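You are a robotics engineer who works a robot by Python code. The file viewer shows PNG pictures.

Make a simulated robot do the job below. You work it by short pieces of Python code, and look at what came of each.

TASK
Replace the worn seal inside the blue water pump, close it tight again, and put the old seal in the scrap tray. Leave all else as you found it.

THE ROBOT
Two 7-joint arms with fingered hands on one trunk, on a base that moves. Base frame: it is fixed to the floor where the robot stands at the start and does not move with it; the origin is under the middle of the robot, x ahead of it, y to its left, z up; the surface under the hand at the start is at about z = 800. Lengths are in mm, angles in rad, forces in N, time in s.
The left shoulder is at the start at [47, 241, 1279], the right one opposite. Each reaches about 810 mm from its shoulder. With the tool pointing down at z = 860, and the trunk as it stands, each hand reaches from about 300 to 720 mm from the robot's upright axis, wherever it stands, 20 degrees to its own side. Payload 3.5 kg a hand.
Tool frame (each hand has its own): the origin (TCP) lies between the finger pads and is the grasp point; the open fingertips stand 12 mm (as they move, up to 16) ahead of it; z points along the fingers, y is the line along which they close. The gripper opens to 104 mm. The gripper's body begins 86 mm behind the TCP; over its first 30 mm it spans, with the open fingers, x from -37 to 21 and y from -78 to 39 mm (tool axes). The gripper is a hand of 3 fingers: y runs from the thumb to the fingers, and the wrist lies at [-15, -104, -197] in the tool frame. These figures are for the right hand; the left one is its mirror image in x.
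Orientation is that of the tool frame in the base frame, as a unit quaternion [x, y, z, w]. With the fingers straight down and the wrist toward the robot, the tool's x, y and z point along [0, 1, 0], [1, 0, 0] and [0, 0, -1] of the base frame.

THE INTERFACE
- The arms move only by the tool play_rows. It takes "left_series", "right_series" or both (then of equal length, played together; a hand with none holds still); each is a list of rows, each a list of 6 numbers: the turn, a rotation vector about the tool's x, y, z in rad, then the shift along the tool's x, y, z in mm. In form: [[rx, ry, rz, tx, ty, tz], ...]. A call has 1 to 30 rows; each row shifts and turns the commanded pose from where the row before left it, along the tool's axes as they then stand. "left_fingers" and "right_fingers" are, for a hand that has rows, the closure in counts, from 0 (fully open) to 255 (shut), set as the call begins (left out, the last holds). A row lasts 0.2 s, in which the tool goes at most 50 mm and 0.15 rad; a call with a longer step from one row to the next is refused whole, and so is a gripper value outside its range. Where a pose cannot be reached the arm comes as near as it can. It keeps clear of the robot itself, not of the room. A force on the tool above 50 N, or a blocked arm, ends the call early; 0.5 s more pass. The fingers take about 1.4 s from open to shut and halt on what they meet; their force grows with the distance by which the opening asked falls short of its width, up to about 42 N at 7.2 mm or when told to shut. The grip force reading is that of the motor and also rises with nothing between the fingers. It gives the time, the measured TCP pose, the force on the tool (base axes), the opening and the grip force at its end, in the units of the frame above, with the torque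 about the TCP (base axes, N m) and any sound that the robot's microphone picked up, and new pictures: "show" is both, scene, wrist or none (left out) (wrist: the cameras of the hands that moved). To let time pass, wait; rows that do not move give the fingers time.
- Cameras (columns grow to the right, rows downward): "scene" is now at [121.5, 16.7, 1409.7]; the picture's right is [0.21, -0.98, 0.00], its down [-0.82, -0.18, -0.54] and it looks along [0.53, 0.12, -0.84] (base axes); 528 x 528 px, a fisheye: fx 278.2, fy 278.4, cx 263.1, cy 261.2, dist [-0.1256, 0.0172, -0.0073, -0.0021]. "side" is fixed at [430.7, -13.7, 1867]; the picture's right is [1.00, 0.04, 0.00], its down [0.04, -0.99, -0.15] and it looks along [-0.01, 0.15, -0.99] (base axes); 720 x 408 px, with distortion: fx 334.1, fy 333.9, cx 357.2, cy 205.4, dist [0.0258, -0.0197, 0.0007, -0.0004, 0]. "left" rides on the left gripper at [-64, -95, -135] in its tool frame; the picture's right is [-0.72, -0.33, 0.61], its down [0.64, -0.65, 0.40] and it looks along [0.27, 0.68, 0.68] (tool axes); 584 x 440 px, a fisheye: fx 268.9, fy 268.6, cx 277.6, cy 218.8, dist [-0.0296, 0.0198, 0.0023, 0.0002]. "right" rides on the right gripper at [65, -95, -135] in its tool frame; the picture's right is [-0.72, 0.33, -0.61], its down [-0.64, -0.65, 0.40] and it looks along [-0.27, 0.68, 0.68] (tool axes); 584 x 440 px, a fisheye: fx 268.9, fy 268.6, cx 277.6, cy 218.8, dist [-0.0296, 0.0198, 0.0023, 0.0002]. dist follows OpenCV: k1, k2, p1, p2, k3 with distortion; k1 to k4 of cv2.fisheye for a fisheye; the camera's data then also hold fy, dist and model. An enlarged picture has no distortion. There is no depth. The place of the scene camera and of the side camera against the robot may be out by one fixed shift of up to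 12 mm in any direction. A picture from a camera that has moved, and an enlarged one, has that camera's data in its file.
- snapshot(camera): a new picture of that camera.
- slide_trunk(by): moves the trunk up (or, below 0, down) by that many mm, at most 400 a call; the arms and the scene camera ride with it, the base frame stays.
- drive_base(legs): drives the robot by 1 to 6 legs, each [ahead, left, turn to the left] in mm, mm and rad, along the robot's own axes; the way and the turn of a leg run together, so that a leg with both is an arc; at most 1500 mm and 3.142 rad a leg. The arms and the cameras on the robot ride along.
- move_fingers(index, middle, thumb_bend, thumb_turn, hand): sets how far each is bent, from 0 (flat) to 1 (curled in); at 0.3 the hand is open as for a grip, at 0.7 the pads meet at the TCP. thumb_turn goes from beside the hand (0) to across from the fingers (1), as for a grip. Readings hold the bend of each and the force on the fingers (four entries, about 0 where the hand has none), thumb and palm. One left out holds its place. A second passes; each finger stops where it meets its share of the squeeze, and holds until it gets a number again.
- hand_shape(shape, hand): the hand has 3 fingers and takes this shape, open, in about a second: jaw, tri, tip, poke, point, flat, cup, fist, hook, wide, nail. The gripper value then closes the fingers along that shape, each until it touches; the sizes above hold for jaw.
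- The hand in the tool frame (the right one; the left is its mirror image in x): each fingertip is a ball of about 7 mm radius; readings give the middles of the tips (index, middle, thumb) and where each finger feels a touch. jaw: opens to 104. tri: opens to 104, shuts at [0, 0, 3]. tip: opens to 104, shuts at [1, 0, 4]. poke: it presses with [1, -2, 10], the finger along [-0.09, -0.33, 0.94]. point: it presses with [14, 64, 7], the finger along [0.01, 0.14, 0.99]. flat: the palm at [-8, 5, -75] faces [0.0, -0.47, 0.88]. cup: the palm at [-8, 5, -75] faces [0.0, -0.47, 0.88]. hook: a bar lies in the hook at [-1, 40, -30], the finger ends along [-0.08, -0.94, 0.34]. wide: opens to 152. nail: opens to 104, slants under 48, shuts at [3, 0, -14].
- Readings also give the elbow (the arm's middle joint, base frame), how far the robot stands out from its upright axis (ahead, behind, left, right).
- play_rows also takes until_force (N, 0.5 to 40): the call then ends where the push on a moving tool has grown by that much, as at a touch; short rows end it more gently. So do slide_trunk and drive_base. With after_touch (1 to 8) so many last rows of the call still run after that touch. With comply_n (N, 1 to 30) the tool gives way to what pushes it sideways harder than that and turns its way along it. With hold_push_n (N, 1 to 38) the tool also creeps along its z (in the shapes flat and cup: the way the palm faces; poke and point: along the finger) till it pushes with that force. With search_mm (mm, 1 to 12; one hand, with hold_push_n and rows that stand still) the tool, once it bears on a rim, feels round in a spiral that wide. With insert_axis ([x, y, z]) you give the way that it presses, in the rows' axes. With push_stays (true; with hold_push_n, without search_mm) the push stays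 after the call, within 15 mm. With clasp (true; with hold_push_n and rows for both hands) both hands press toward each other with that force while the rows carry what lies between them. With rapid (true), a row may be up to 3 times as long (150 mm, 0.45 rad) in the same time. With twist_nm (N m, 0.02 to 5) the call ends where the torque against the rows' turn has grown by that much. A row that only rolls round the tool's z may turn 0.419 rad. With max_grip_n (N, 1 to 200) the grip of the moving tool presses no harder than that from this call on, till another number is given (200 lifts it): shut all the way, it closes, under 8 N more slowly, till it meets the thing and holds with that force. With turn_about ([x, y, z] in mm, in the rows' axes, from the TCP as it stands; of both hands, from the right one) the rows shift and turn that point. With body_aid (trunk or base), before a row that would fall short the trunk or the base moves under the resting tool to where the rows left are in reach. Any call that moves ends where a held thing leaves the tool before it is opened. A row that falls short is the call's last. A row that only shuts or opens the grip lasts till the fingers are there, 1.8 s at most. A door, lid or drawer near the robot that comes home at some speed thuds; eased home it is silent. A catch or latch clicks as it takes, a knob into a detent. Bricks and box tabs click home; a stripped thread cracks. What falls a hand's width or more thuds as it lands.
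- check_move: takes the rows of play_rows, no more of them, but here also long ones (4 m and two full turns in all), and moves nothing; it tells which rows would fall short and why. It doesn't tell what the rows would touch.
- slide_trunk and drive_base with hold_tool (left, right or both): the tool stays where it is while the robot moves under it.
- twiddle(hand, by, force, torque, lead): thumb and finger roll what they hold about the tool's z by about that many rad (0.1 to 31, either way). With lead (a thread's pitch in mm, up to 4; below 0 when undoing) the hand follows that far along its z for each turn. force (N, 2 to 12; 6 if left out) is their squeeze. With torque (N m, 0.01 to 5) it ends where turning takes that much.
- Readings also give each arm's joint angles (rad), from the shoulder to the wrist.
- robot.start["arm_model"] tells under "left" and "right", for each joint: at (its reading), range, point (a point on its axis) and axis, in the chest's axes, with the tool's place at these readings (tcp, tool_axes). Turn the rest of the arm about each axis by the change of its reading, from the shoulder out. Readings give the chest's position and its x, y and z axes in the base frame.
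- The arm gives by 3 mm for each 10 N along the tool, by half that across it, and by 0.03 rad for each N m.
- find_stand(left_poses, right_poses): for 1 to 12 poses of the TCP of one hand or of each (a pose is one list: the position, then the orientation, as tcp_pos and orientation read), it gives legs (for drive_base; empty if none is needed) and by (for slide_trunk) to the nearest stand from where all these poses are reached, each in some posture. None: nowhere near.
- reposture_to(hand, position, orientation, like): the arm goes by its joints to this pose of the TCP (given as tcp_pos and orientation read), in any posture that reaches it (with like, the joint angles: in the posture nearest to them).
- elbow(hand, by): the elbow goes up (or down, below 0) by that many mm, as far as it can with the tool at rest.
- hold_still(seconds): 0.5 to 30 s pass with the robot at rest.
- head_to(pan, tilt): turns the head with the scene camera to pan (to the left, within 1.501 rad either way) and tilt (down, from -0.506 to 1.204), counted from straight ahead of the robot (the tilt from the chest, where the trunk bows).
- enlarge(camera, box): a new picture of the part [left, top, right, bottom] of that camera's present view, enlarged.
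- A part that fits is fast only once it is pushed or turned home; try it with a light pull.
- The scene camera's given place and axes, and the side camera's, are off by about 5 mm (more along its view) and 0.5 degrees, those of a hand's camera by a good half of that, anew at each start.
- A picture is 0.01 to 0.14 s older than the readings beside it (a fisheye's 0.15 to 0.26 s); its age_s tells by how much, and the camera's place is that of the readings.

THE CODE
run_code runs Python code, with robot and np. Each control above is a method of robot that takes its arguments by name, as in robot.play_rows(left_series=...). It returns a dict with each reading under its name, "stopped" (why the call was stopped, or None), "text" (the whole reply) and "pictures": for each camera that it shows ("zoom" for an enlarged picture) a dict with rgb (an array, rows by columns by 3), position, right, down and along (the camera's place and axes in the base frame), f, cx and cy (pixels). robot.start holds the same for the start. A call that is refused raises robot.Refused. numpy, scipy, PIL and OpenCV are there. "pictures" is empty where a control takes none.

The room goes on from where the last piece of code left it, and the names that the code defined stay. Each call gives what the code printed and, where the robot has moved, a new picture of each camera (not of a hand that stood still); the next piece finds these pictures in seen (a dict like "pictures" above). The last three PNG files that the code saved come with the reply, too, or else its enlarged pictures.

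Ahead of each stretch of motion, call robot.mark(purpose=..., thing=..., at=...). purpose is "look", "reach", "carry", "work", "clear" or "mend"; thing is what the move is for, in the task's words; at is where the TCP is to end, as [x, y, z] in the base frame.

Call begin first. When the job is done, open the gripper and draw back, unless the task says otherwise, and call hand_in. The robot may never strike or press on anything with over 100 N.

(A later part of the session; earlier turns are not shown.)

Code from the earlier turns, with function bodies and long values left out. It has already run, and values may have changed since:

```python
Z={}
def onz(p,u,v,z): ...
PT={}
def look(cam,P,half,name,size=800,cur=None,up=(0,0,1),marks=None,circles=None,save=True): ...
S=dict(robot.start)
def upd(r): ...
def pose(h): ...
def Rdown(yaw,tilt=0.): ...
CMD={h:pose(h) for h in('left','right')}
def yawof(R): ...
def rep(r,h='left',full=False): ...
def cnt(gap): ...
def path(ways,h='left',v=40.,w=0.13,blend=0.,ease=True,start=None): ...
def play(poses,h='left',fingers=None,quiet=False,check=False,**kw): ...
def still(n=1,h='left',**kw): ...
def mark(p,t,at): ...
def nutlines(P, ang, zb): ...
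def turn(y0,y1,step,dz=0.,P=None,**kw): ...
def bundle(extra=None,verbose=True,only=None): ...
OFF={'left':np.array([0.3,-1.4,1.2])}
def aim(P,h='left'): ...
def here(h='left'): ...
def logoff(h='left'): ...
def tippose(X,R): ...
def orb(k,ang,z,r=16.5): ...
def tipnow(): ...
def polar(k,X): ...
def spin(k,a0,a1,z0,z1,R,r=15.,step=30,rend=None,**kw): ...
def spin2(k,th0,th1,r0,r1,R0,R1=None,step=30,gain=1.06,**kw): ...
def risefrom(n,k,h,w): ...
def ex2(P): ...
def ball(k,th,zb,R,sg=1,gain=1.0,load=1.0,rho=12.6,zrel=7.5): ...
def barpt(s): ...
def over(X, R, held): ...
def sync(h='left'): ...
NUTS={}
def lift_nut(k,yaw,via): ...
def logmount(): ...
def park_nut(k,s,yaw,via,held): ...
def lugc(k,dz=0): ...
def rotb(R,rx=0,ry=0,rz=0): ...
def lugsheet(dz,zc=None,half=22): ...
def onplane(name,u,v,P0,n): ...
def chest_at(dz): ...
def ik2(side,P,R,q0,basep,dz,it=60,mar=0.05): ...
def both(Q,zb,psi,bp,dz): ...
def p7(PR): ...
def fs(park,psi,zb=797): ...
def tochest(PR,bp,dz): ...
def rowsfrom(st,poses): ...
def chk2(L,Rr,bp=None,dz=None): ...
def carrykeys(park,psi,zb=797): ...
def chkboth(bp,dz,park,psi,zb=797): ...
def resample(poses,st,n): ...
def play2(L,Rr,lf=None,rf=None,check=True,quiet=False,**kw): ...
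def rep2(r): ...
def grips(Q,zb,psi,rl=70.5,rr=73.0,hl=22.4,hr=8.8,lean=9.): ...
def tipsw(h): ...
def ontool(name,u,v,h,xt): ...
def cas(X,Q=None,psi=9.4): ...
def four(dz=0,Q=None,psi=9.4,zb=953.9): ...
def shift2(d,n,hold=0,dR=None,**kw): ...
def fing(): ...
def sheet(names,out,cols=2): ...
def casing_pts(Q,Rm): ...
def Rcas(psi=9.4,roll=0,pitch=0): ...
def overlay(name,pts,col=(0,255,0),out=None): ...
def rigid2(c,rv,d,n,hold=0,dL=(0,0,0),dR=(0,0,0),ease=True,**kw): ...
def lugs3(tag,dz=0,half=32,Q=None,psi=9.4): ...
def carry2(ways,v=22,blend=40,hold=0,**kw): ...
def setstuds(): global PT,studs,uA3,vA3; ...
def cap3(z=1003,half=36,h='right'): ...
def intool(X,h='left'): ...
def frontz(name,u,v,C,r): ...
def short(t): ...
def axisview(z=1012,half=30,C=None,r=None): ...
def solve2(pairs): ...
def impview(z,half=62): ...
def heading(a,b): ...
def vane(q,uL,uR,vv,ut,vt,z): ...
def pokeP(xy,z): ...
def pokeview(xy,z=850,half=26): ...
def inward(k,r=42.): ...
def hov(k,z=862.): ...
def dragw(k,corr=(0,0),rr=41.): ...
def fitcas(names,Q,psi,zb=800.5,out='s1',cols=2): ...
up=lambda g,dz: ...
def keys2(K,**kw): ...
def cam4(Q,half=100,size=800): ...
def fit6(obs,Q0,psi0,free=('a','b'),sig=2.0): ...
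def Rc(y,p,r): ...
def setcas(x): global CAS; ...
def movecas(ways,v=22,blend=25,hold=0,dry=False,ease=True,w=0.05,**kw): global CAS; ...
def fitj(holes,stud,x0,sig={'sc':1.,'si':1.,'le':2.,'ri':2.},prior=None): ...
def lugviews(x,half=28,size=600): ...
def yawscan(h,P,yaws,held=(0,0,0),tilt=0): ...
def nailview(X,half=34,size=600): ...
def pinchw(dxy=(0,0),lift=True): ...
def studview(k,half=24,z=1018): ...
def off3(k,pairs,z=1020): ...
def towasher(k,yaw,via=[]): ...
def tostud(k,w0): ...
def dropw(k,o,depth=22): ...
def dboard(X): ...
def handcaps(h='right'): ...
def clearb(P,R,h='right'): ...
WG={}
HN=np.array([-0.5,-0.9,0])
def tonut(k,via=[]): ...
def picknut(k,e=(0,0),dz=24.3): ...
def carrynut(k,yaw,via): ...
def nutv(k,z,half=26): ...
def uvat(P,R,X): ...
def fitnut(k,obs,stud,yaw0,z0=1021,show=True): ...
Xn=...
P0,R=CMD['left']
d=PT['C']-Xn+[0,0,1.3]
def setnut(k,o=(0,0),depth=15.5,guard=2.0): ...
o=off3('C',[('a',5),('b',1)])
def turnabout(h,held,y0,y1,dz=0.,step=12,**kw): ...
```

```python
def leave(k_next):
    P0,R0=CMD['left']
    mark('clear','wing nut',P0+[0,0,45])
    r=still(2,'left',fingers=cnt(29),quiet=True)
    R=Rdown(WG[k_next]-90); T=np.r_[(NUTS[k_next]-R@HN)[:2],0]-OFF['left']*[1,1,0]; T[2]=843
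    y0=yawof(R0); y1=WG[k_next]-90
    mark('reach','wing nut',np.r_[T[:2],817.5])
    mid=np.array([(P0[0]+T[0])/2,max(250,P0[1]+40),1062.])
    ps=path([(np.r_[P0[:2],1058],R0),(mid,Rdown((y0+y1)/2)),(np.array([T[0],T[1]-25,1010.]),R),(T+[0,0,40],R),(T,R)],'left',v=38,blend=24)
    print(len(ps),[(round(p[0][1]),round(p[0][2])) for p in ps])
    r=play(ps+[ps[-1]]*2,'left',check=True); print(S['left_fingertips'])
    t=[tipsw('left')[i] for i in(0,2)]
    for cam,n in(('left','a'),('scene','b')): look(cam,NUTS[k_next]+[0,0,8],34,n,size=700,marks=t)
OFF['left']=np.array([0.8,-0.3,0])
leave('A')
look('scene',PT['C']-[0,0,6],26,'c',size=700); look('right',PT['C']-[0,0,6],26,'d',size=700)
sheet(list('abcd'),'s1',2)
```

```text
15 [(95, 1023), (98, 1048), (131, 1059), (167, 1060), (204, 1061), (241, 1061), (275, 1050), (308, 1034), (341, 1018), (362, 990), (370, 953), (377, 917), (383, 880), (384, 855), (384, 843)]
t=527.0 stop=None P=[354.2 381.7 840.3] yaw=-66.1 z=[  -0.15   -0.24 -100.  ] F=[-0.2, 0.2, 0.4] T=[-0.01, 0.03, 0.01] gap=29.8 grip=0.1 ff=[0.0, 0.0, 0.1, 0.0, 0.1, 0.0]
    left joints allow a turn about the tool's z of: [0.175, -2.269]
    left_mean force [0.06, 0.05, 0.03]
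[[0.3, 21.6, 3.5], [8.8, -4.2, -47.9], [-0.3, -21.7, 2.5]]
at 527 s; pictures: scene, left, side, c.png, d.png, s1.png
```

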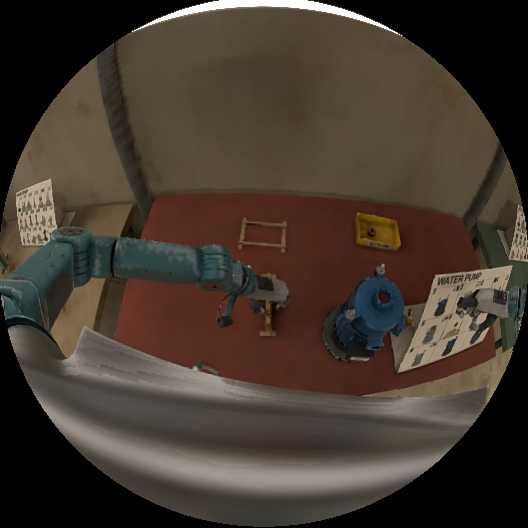

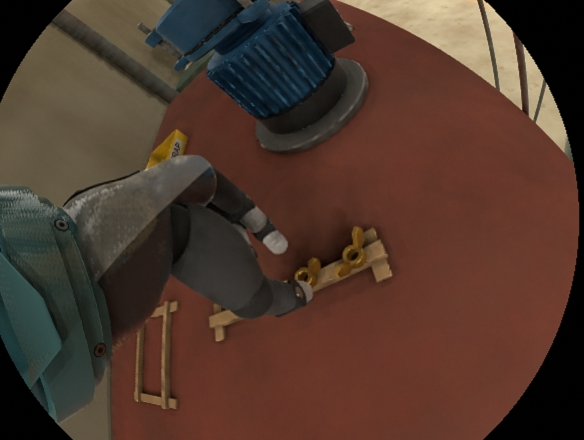

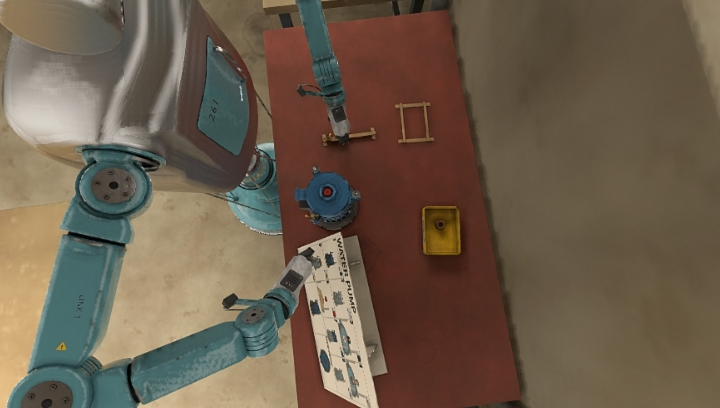

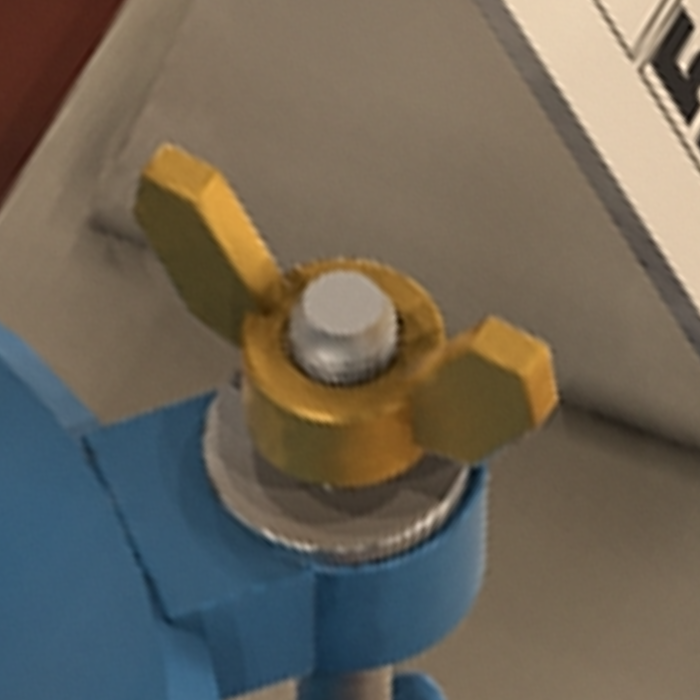

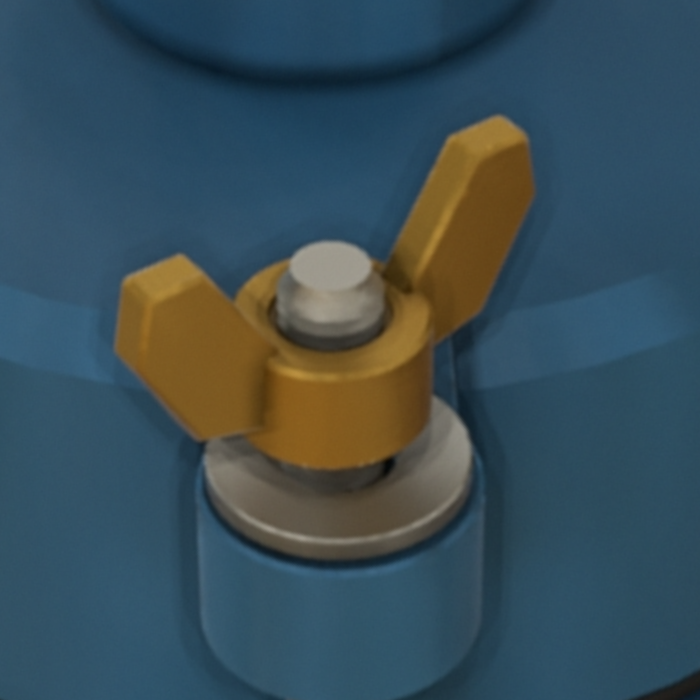

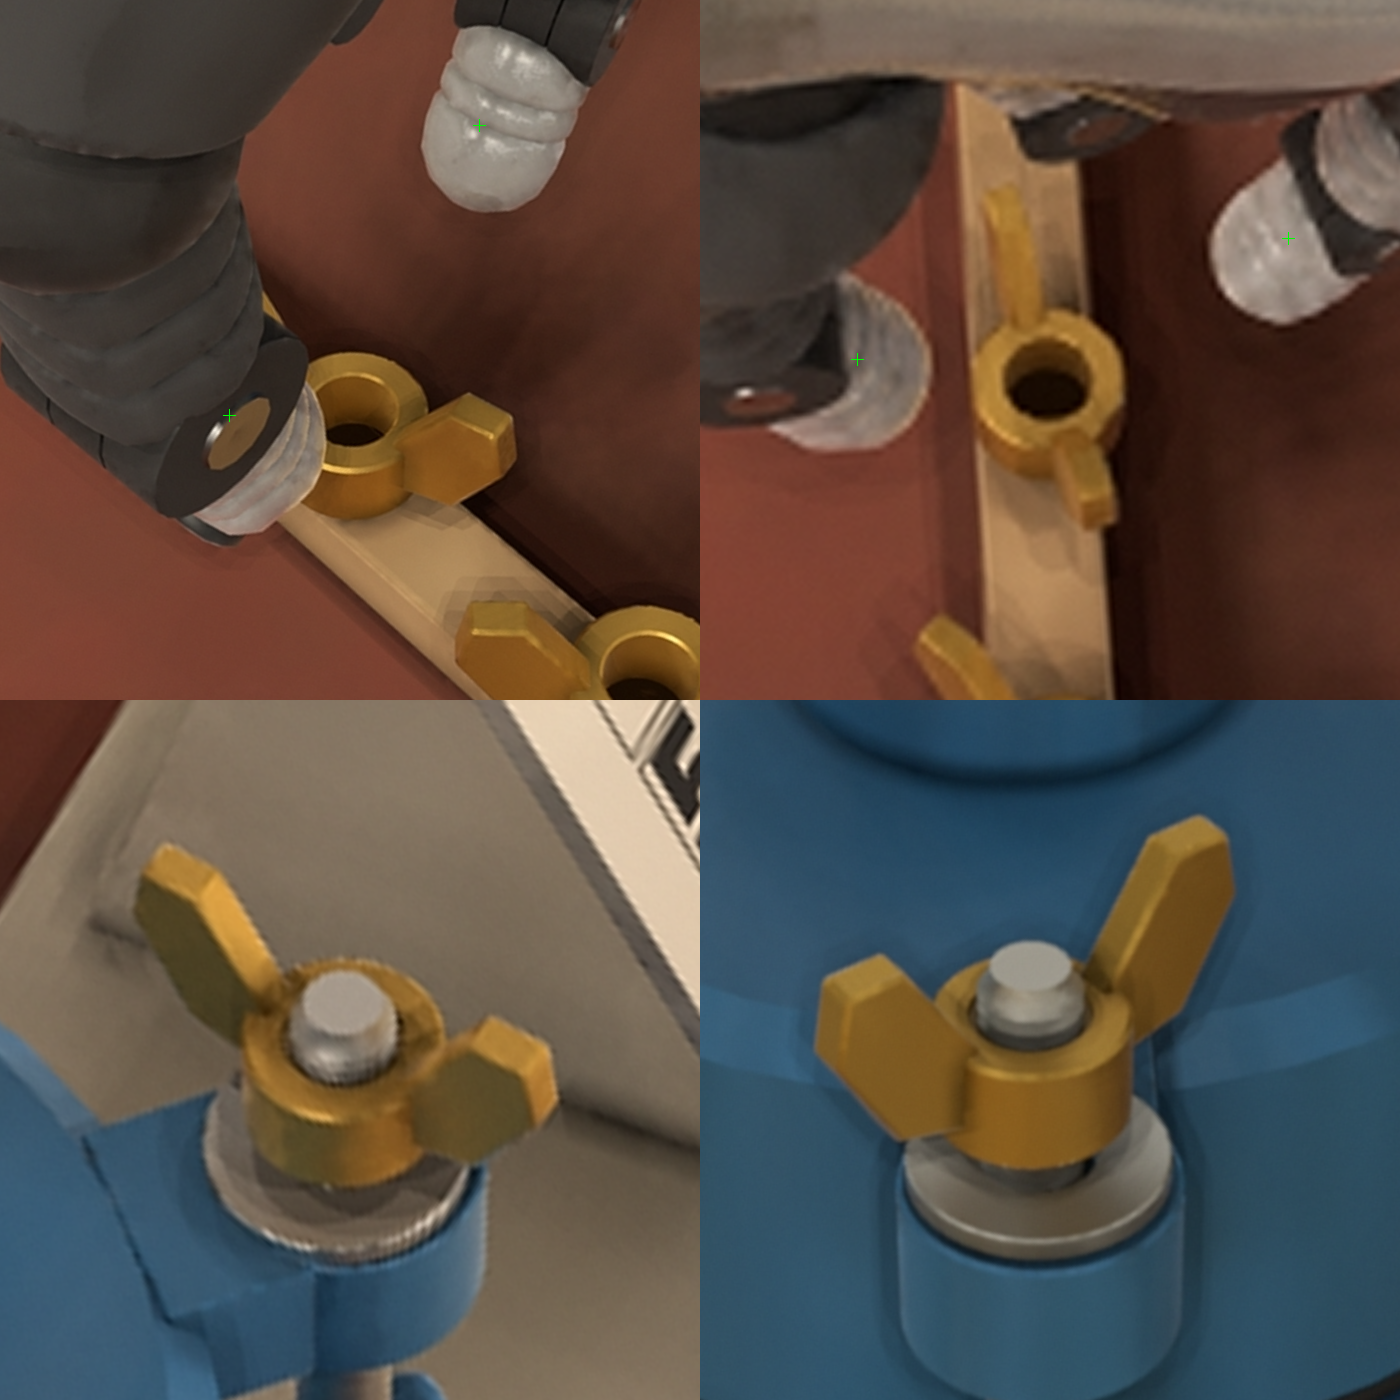

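```python
a=onz(Z['a'],353,409,818.3); b=onz(Z['b'],348,378,818.3); print(intool(a),intool(b),CMD['left'][0],pose('left')[0])
e=0.5*(intool(a)[:2]+[1.4,-0.7]+intool(b)[:2])-[-0.7,-0.6]; print(e)
r=picknut('A',e,dz=23.5)
OFFS=np.array([1.5,-1.,-1.0])
if r.get('left_touch') and r['left_touch'][0] and r['left_touch'][2]:
    carrynut('A',-35,[(np.array([385,325,1035.]),Rdown(-52)),(np.array([408,230,1060.]),Rdown(-40))])
```

```text
[-1.05 -3.16 22.  ] [ 0.22 -2.56 22.  ] [352.97 383.56 843.  ] [354.2 381.7 840.3]
[ 0.99 -2.61]
t=530.0 stop=None P=[352.7 384.6 818.4] yaw=-66.0 z=[  -0.15   -0.24 -100.  ] F=[1.3, -0.6, -0.1] T=[0.03, -0.01, 0.02] gap=14.3 grip=6.3 ff=[4.8, 0.0, 0.1, 0.0, 5.0, 0.0]
    left joints allow a turn about the tool's z of: [0.175, -2.094]
    left_mean force [0.0, 0.08, 0.04]
    left_touch [[-1.8, 8.2, 2.5], None, [0.0, -7.4, 2.4]]
    [[-1.1, 13.8, 3.0], [8.4, -3.3, -53.0], [0.7, -12.7, 1.7]]
14 [(386, 824), (386, 836), (386, 860), (379, 896), (366, 930), (353, 964), (340, 998), (323, 1029), (290, 1044), (255, 1053), (219, 1058), (183, 1056), (162, 1044), (161, 1032)]
t=533.4 stop=None P=[ 411.9  160.6 1030.7] yaw=-35.0 z=[   0.45    0.01 -100.  ] F=[0.1, 0.7, 0.3] T=[-0.02, 0.0, -0.01] gap=14.4 grip=5.7 ff=[4.5, 0.1, 0.0, 0.0, 4.6, 0.0]
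    left joints allow a turn about the tool's z of: [1.571, -0.873]
    left_mean force [0.12, 0.11, -0.46]
    left_touch [[-1.9, 7.8, 3.0], None, [0.5, -7.2, 2.8]]
at 533 s; pictures: scene, left, side, b.png, c.png, s1.png
```

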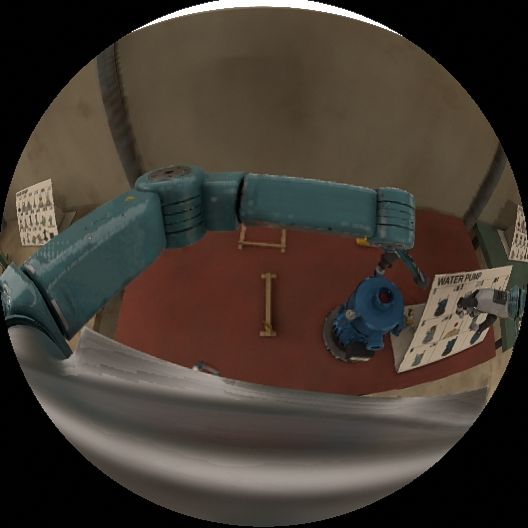

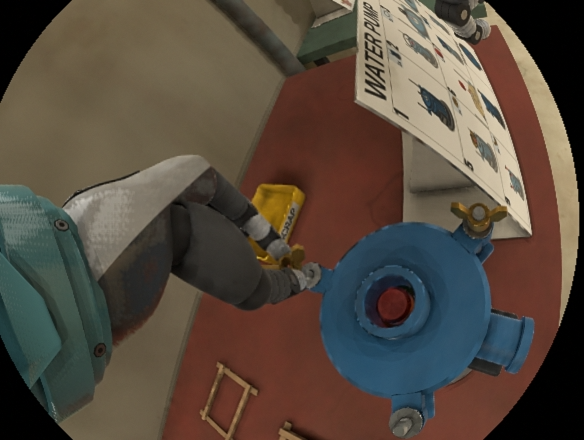

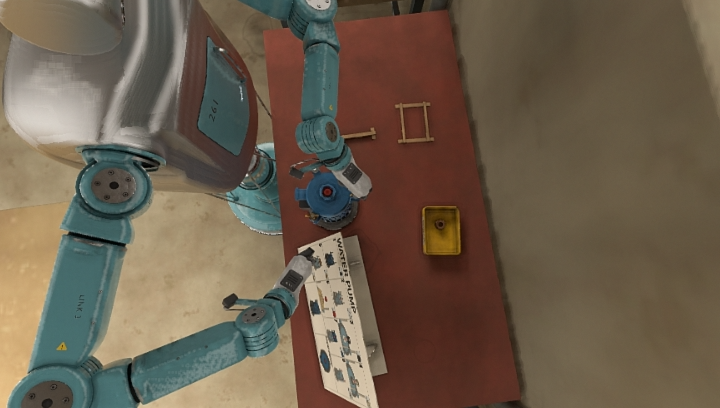

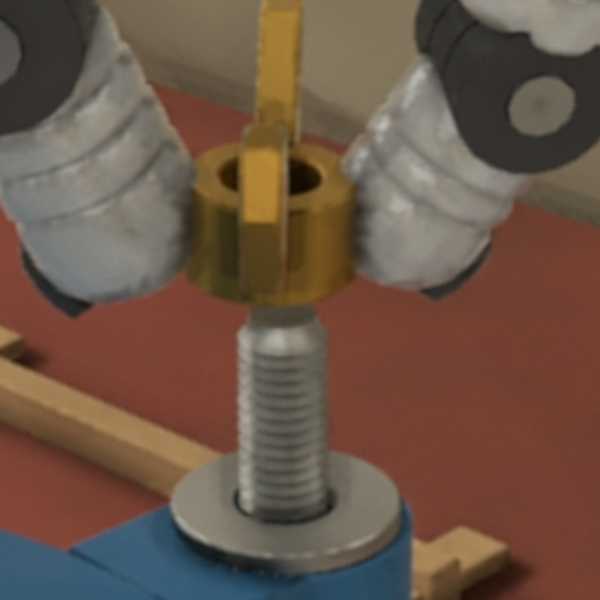

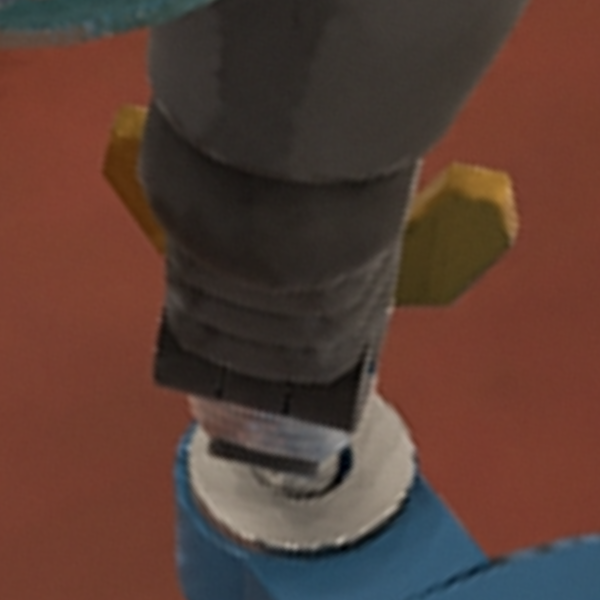

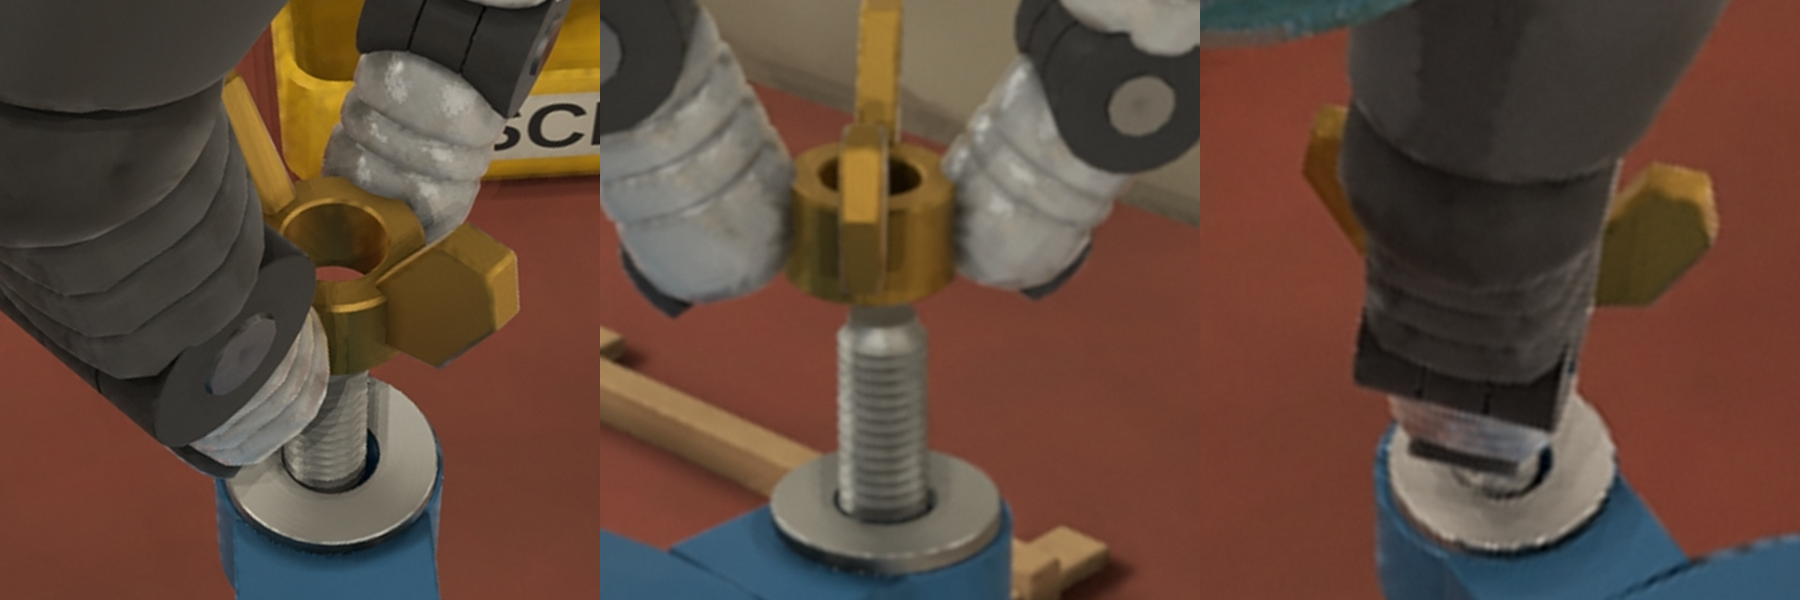

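```python
o=off3('A',[('a',8),('b',-12)])
def setnut(k,o=(0,0),gap=1.3,guard=2.0):
    P0,R=CMD['left']; off=OFF['left'].copy(); T=P0-[o[0],o[1],0]; z0=pose('left')[0][2]; depth=gap+14.0
    mark('carry','wing nut',T-[0,0,depth])
    ps=[(T-[0,0,d],R) for d in(gap*0.3,gap-1,gap+0.3,gap+1.8,gap+4,gap+7,gap+10,gap+12.5,depth)]
    r=play(ps,'left',until_force=guard)
    if r.get('stopped'):
        CMD['left']=(np.r_[T[:2],P0[2]+pose('left')[0][2]-z0],R); OFF['left']=off
    else: still(1,'left',quiet=True)
    print('went down',z0-pose('left')[0][2]); return r
r=setnut('A',o,gap=4.9)
nutv('A',1010)
```

```text
offset [-1.94 -0.63] res [-0.  0.]
t=535.7 stop=stopped in row 9 (left hand): the force on the tool changed by as much as was asked; the commanded pose now lies on the row's line, as far along as the tool got P=[ 415.   161.  1014.3] yaw=-35.0 z=[   0.27   -0.08 -100.  ] F=[-1.4, -0.3, 0.3] T=[0.02, 0.04, 0.02] gap=14.2 grip=6.2 ff=[3.9, 0.0, 0.1, 0.0, 5.1, 0.1]
    left joints allow a turn about the tool's z of: [1.571, -0.873] | stopped in row 9 (left hand): the force on the tool changed by as much as was asked; the commanded pose now lies on the row's line, as far along as the tool got
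    left_touch [[-2.7, 8.3, 2.8], None, [-1.5, -6.9, 2.9]]
went down 16.40000000000009
at 536 s; pictures: scene, left, side, b.png, c.png, s1.png
```

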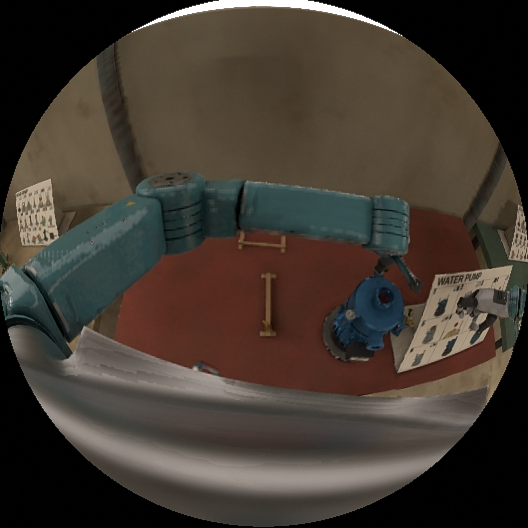

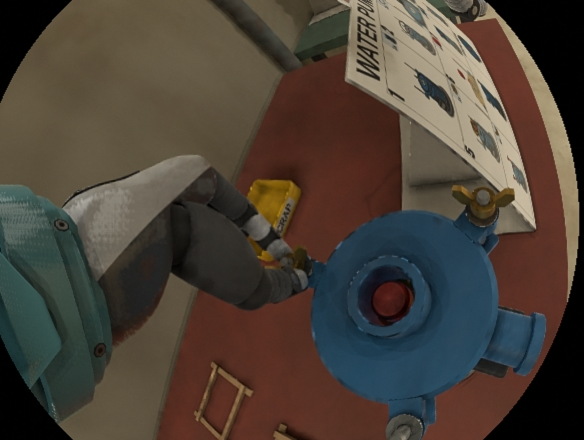

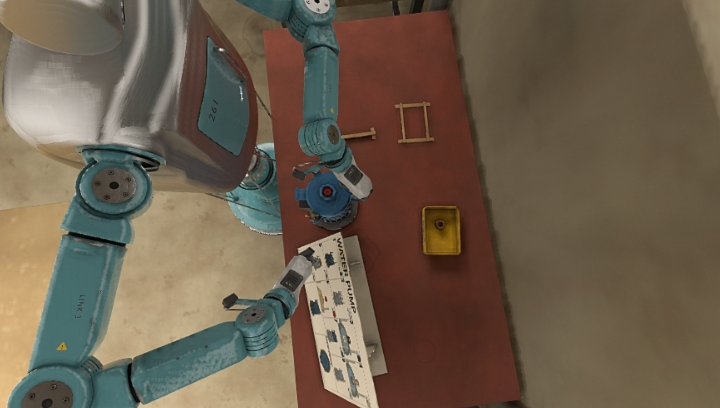

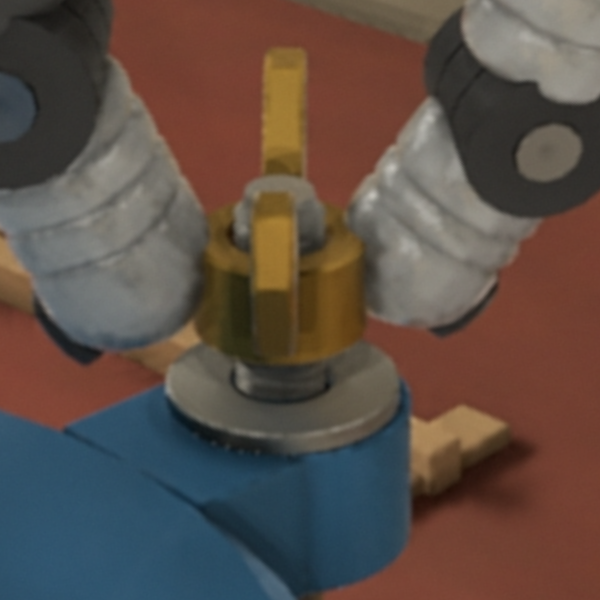

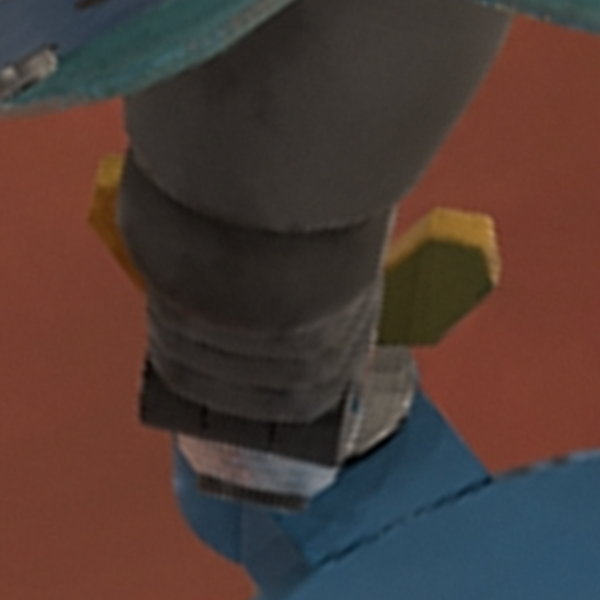

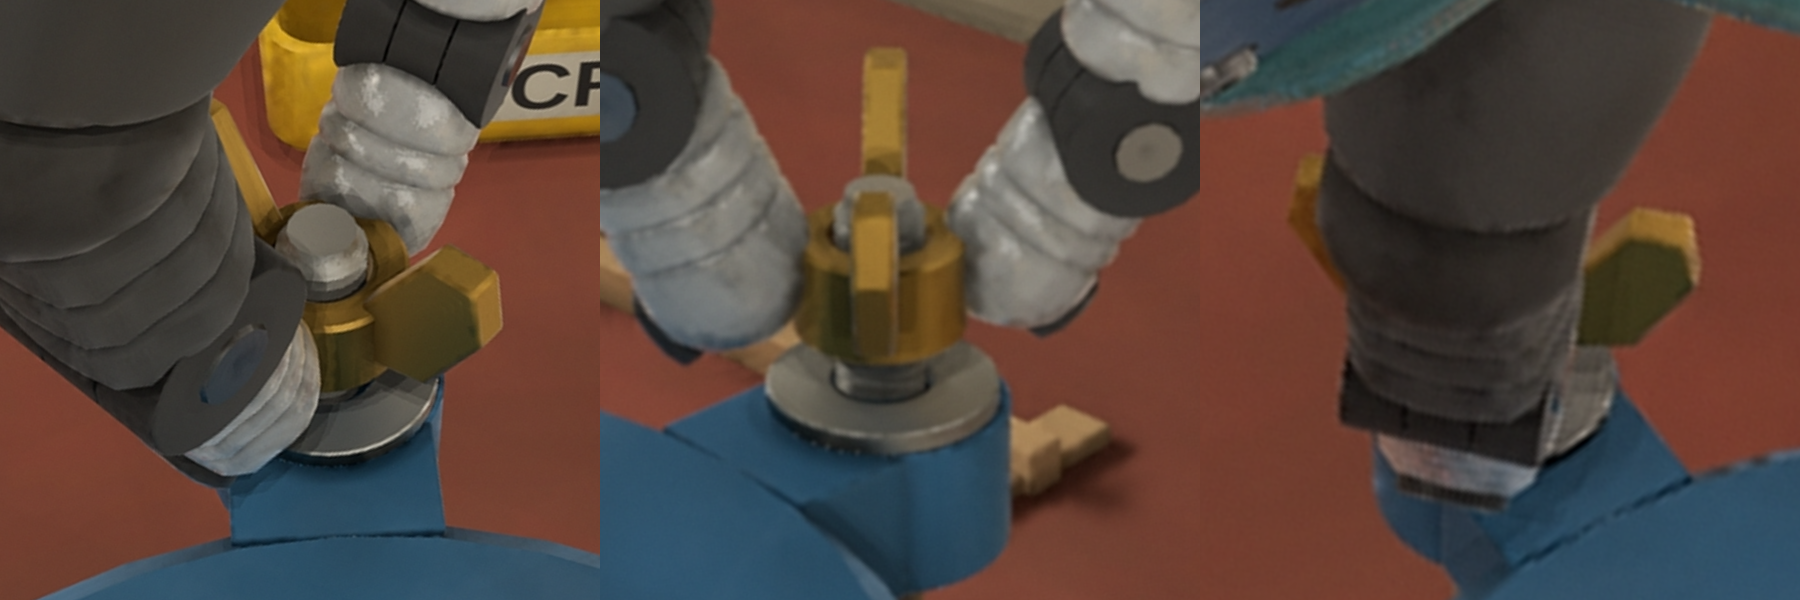

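```python
mark('work','wing nut',CMD['left'][0])
r=turnabout('left',(-1.5,0.3,0),-35,-115,dz=-1.0,step=14,twist_nm=0.2)
assert not r.get('stopped')
leave('B')
look('scene',PT['A']-[0,0,6],26,'c',size=700); look('right',PT['A']-[0,0,6],26,'d',size=700)
sheet(list('abcd'),'s1',2)
```

```text
t=537.4 stop=None P=[ 416.   159.1 1012.9] yaw=-114.8 z=[ -0.41  -0.93 -99.99] F=[2.0, -0.6, 0.0] T=[-0.01, 0.0, 0.03] gap=14.2 grip=6.5 ff=[5.1, 0.0, 0.0, 0.0, 4.3, 0.1]
    left joints allow a turn about the tool's z of: [0.175, -2.269]
    left_touch [[-2.5, 8.3, 2.4], None, [-3.8, -7.7, 3.1]]
18 [(160, 1027), (163, 1052), (179, 1059), (196, 1060), (212, 1060), (229, 1061), (245, 1061), (264, 1055), (282, 1046), (301, 1036), (320, 1026), (339, 1017), (356, 991), (363, 954), (371, 917), (377, 880), (377, 855), (377, 843)]
t=543.2 stop=None P=[313.4 377.2 841.3] yaw=-35.2 z=[  -0.09    0.18 -100.  ] F=[0.4, 0.7, -0.5] T=[-0.02, -0.06, 0.04] gap=30.1 grip=0.2 ff=[0.0, 0.1, 0.0, 0.1, 0.1, 0.0]
    left joints allow a turn about the tool's z of: [1.047, -1.745]
    left_mean force [-0.15, -0.32, -0.08]
[[0.3, 20.8, 4.3], [8.0, -4.1, -46.5], [0.7, -22.3, 2.9]]
at 543 s; pictures: scene, left, side, c.png, d.png, s1.png
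```

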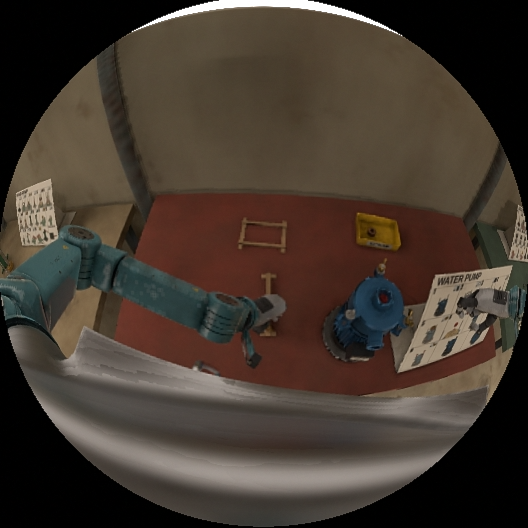

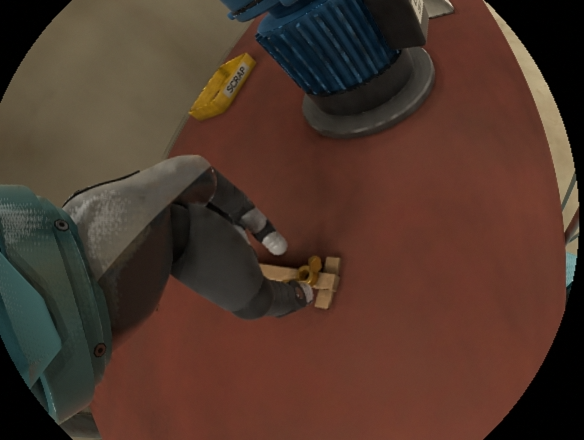

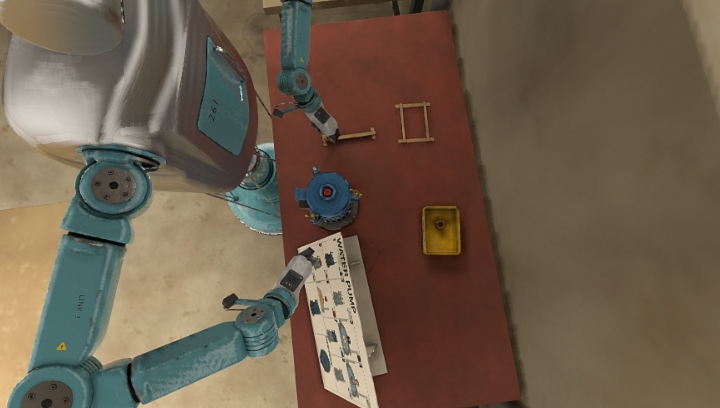

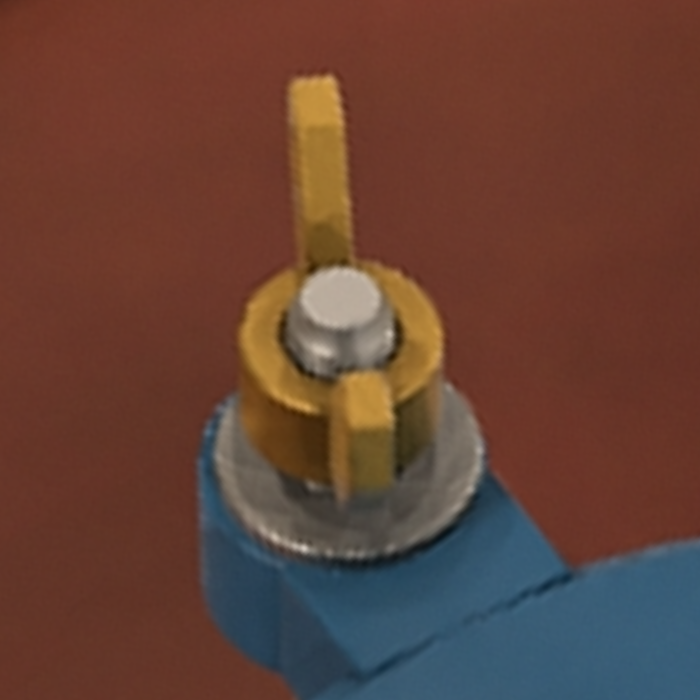

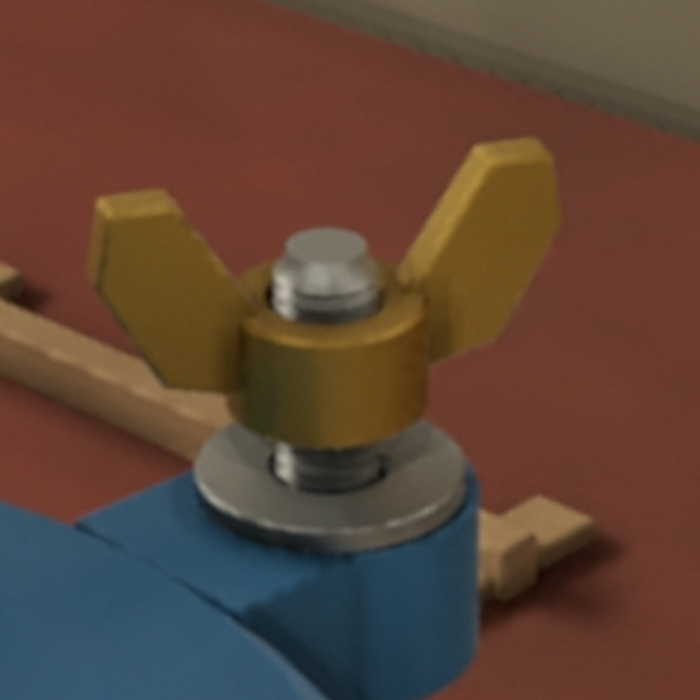

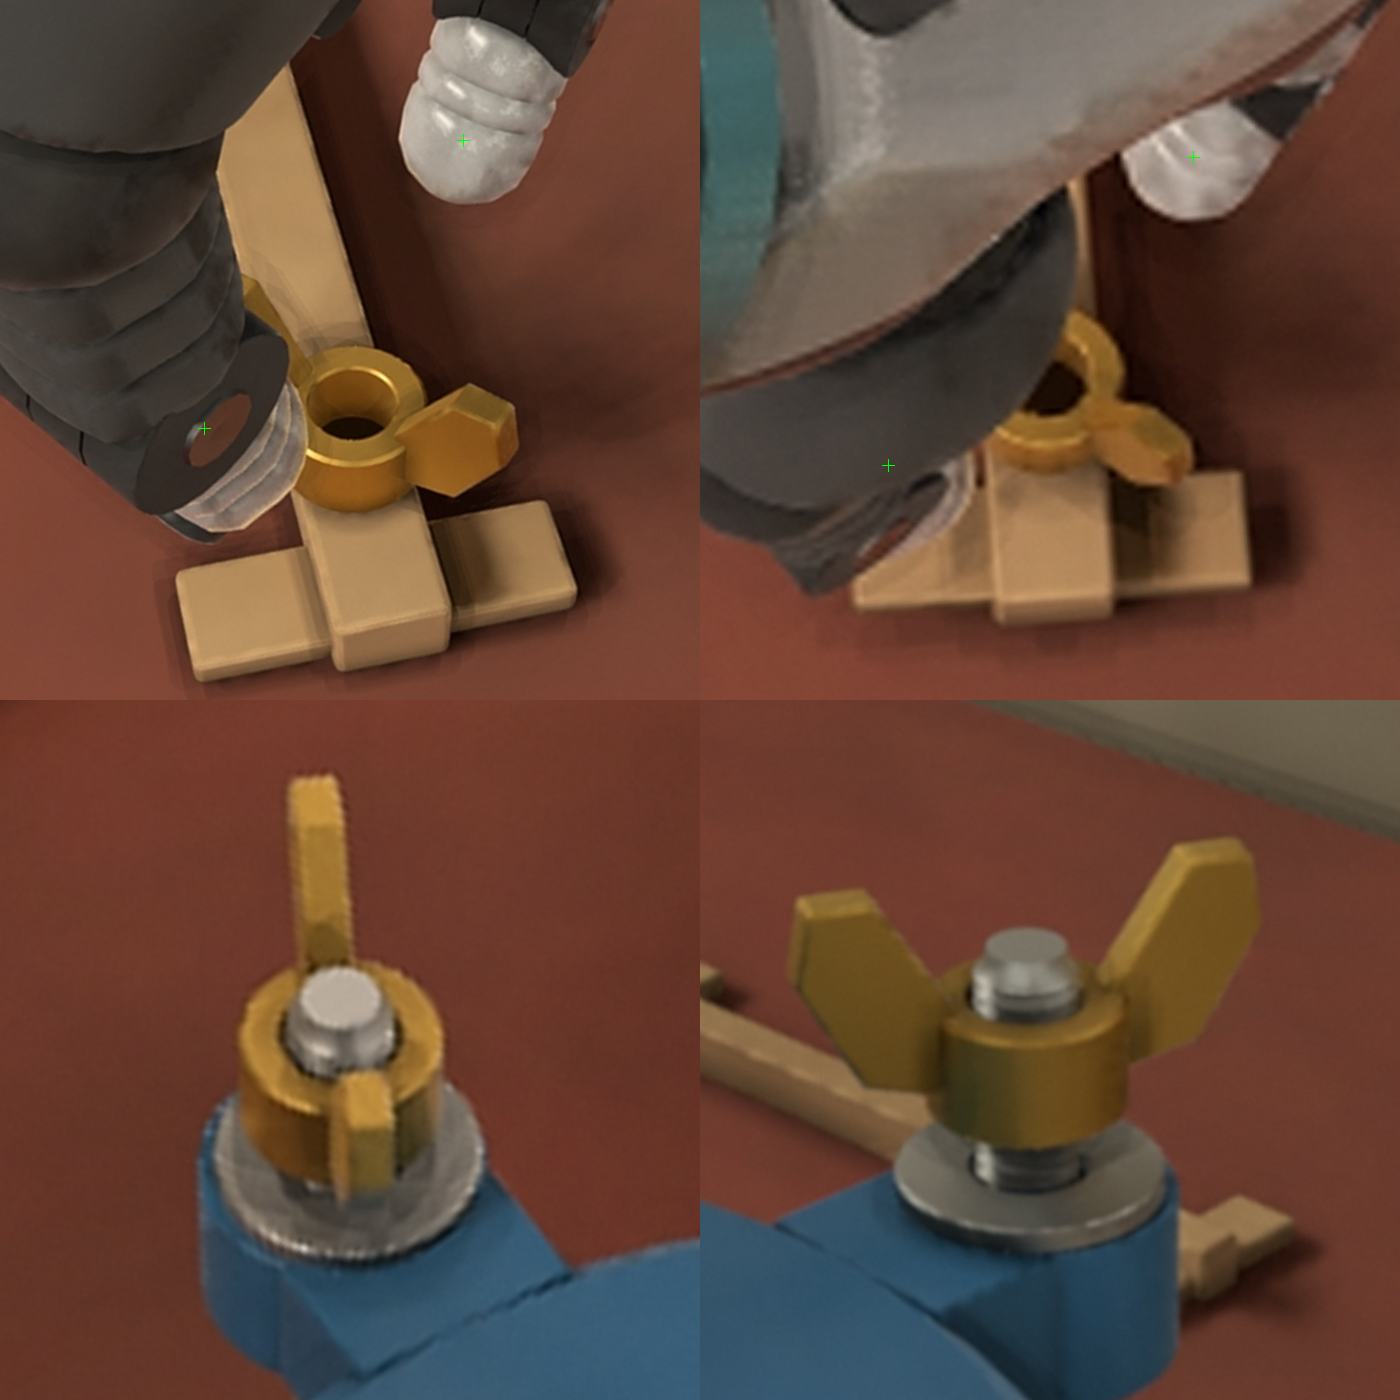

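```python
a=onz(Z['a'],352,402,818.3); b=onz(Z['b'],346,373,818.3); print(intool(a),intool(b),CMD['left'][0],pose('left')[0])
e=0.5*(intool(a)[:2]+[1.4,-0.7]+intool(b)[:2])-[-0.7,-0.6]; print(e)
r=picknut('B',e,dz=23.8)
OFFS=np.array([0.,-0.5,-0.5])
if r.get('left_touch') and r['left_touch'][0] and r['left_touch'][2]:
    carrynut('B',-35,[(np.array([308,345,1020.]),Rdown(-35)),(np.array([303,280,1058.]),Rdown(-35))])
```

```text
[-0.53 -0.44 23.  ] [ 0.35 -0.28 23.  ] [313.22 377.49 843.  ] [313.4 377.2 841.3]
[ 1.31 -0.11]
t=546.6 stop=stopped in row 2 (left hand): the held thing left the tool; the commanded pose is now the measured one P=[315.8 376.9 818.9] yaw=-35.2 z=[  -0.09    0.18 -100.  ] F=[-0.2, 0.2, 0.8] T=[-0.03, 0.04, 0.0] gap=9.9 grip=4.5 ff=[0.5, 0.1, 0.0, 0.0, 1.1, 0.0]
    left joints allow a turn about the tool's z of: [1.047, -1.92] | stopped in row 2 (left hand): the held thing left the tool; the commanded pose is now the measured one
    left_mean force [0.19, -0.02, 0.31]
    left_touch [[4.4, 8.1, 10.3], None, [-1.7, -9.1, 9.7]]
    [[-0.8, 7.8, 3.5], [7.8, -3.1, -55.2], [0.5, -8.5, 2.8]]
13 [(377, 823), (377, 834), (377, 857), (374, 892), (366, 925), (359, 959), (351, 992), (336, 1022), (308, 1042), (276, 1055), (242, 1054), (223, 1043), (223, 1032)]
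Traceback (most recent call last):
  File "code198", line 6, in <module>
    carrynut('B',-35,[(np.array([308,345,1020.]),Rdown(-35)),(np.array([303,280,1058.]),Rdown(-35))])
    ~~~~~~~~^^^^^^^^^^^^^^^^^^^^^^^^^^^^^^^^^^^^^^^^^^^^^^^^^^^^^^^^^^^^^^^^^^^^^^^^^^^^^^^^^^^^^^^^^
  File "code185", line 12, in carrynut
    r=play(ps+[ps[-1]]*2,'left',check=True); nutv(k,1022)
  File "code15", line 54, in play
    if 'every row is in reach' not in t: raise RuntimeError(t)
                                         ^^^^^^^^^^^^^^^^^^^^^
RuntimeError: left hand would fall short: row 8, 9, 10, 11 (row 8: the arm would meet the robot's body; short by 4.0 mm and 0.0 rad; another posture of the arm reaches the last pose; with body_aid the robot looks for a place from which the rows are in reach)
at 547 s; pictures: scene, left, side
```

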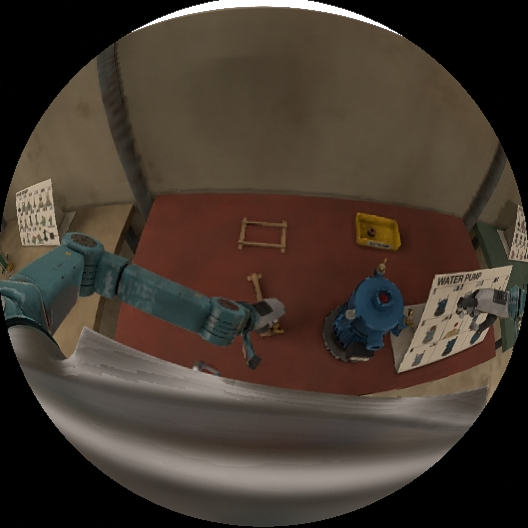

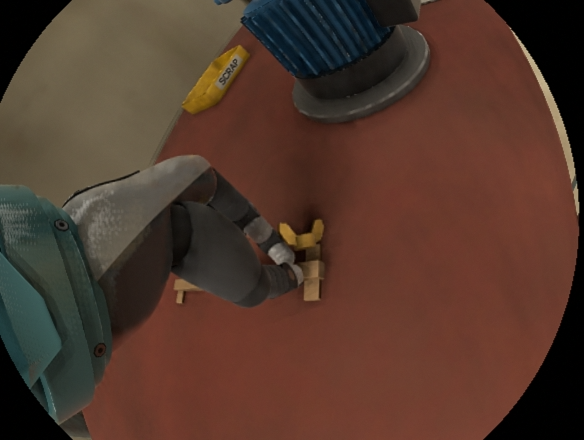

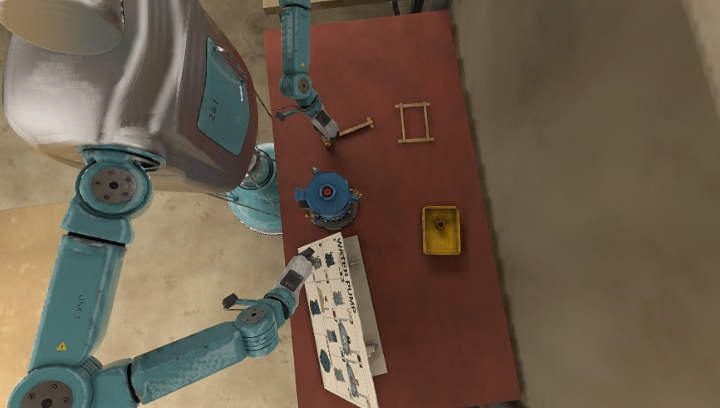

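```python
mark('mend','wing nut',pose('left')[0])
r=upd(robot.hold_still(seconds=1.0)); rep(r,'left'); print(r['text'][-300:])
for cam,n in(('left','a'),('scene','b'),('side','c')): look(cam,[330,370,810],110 if cam!='left' else 80,n,size=900,up=(0,1,0) if cam=='side' else (0,0,1))
sheet(list('abc'),'s1',2)
```

```text
t=547.6 stop=None P=[315.8 376.9 819. ] yaw=-35.2 z=[  -0.09    0.18 -100.  ] F=[0.0, -0.1, 1.3] T=[0.01, -0.01, -0.01] gap=7.2 grip=3.3 ff=[0.6, 0.1, 0.0, 0.0, 0.8, 0.0]
    left_mean force [-0.09, -0.06, 0.63]
    left_touch [[4.0, 6.1, 10.5], None, [-0.8, -9.3, 10.5]]
-214.6, 1349.8]
trunk travel left (down, up): [-427.0, 327.0]
robot x, y, heading: [-7.6, 326.6, 0.003]
stands out: [369.0, 240.0, 439.0, 602.0]
chest position: [9.2, 328.1, 1332.0]
chest axes: [[0.9988, -0.0011, -0.0483], [0.0011, 1.0, 0.0], [0.0483, -0.0001, 0.9988]]
head pan, tilt: [0.215, 0.997]
at 548 s; pictures: scene, side, b.png, c.png, s1.png
```

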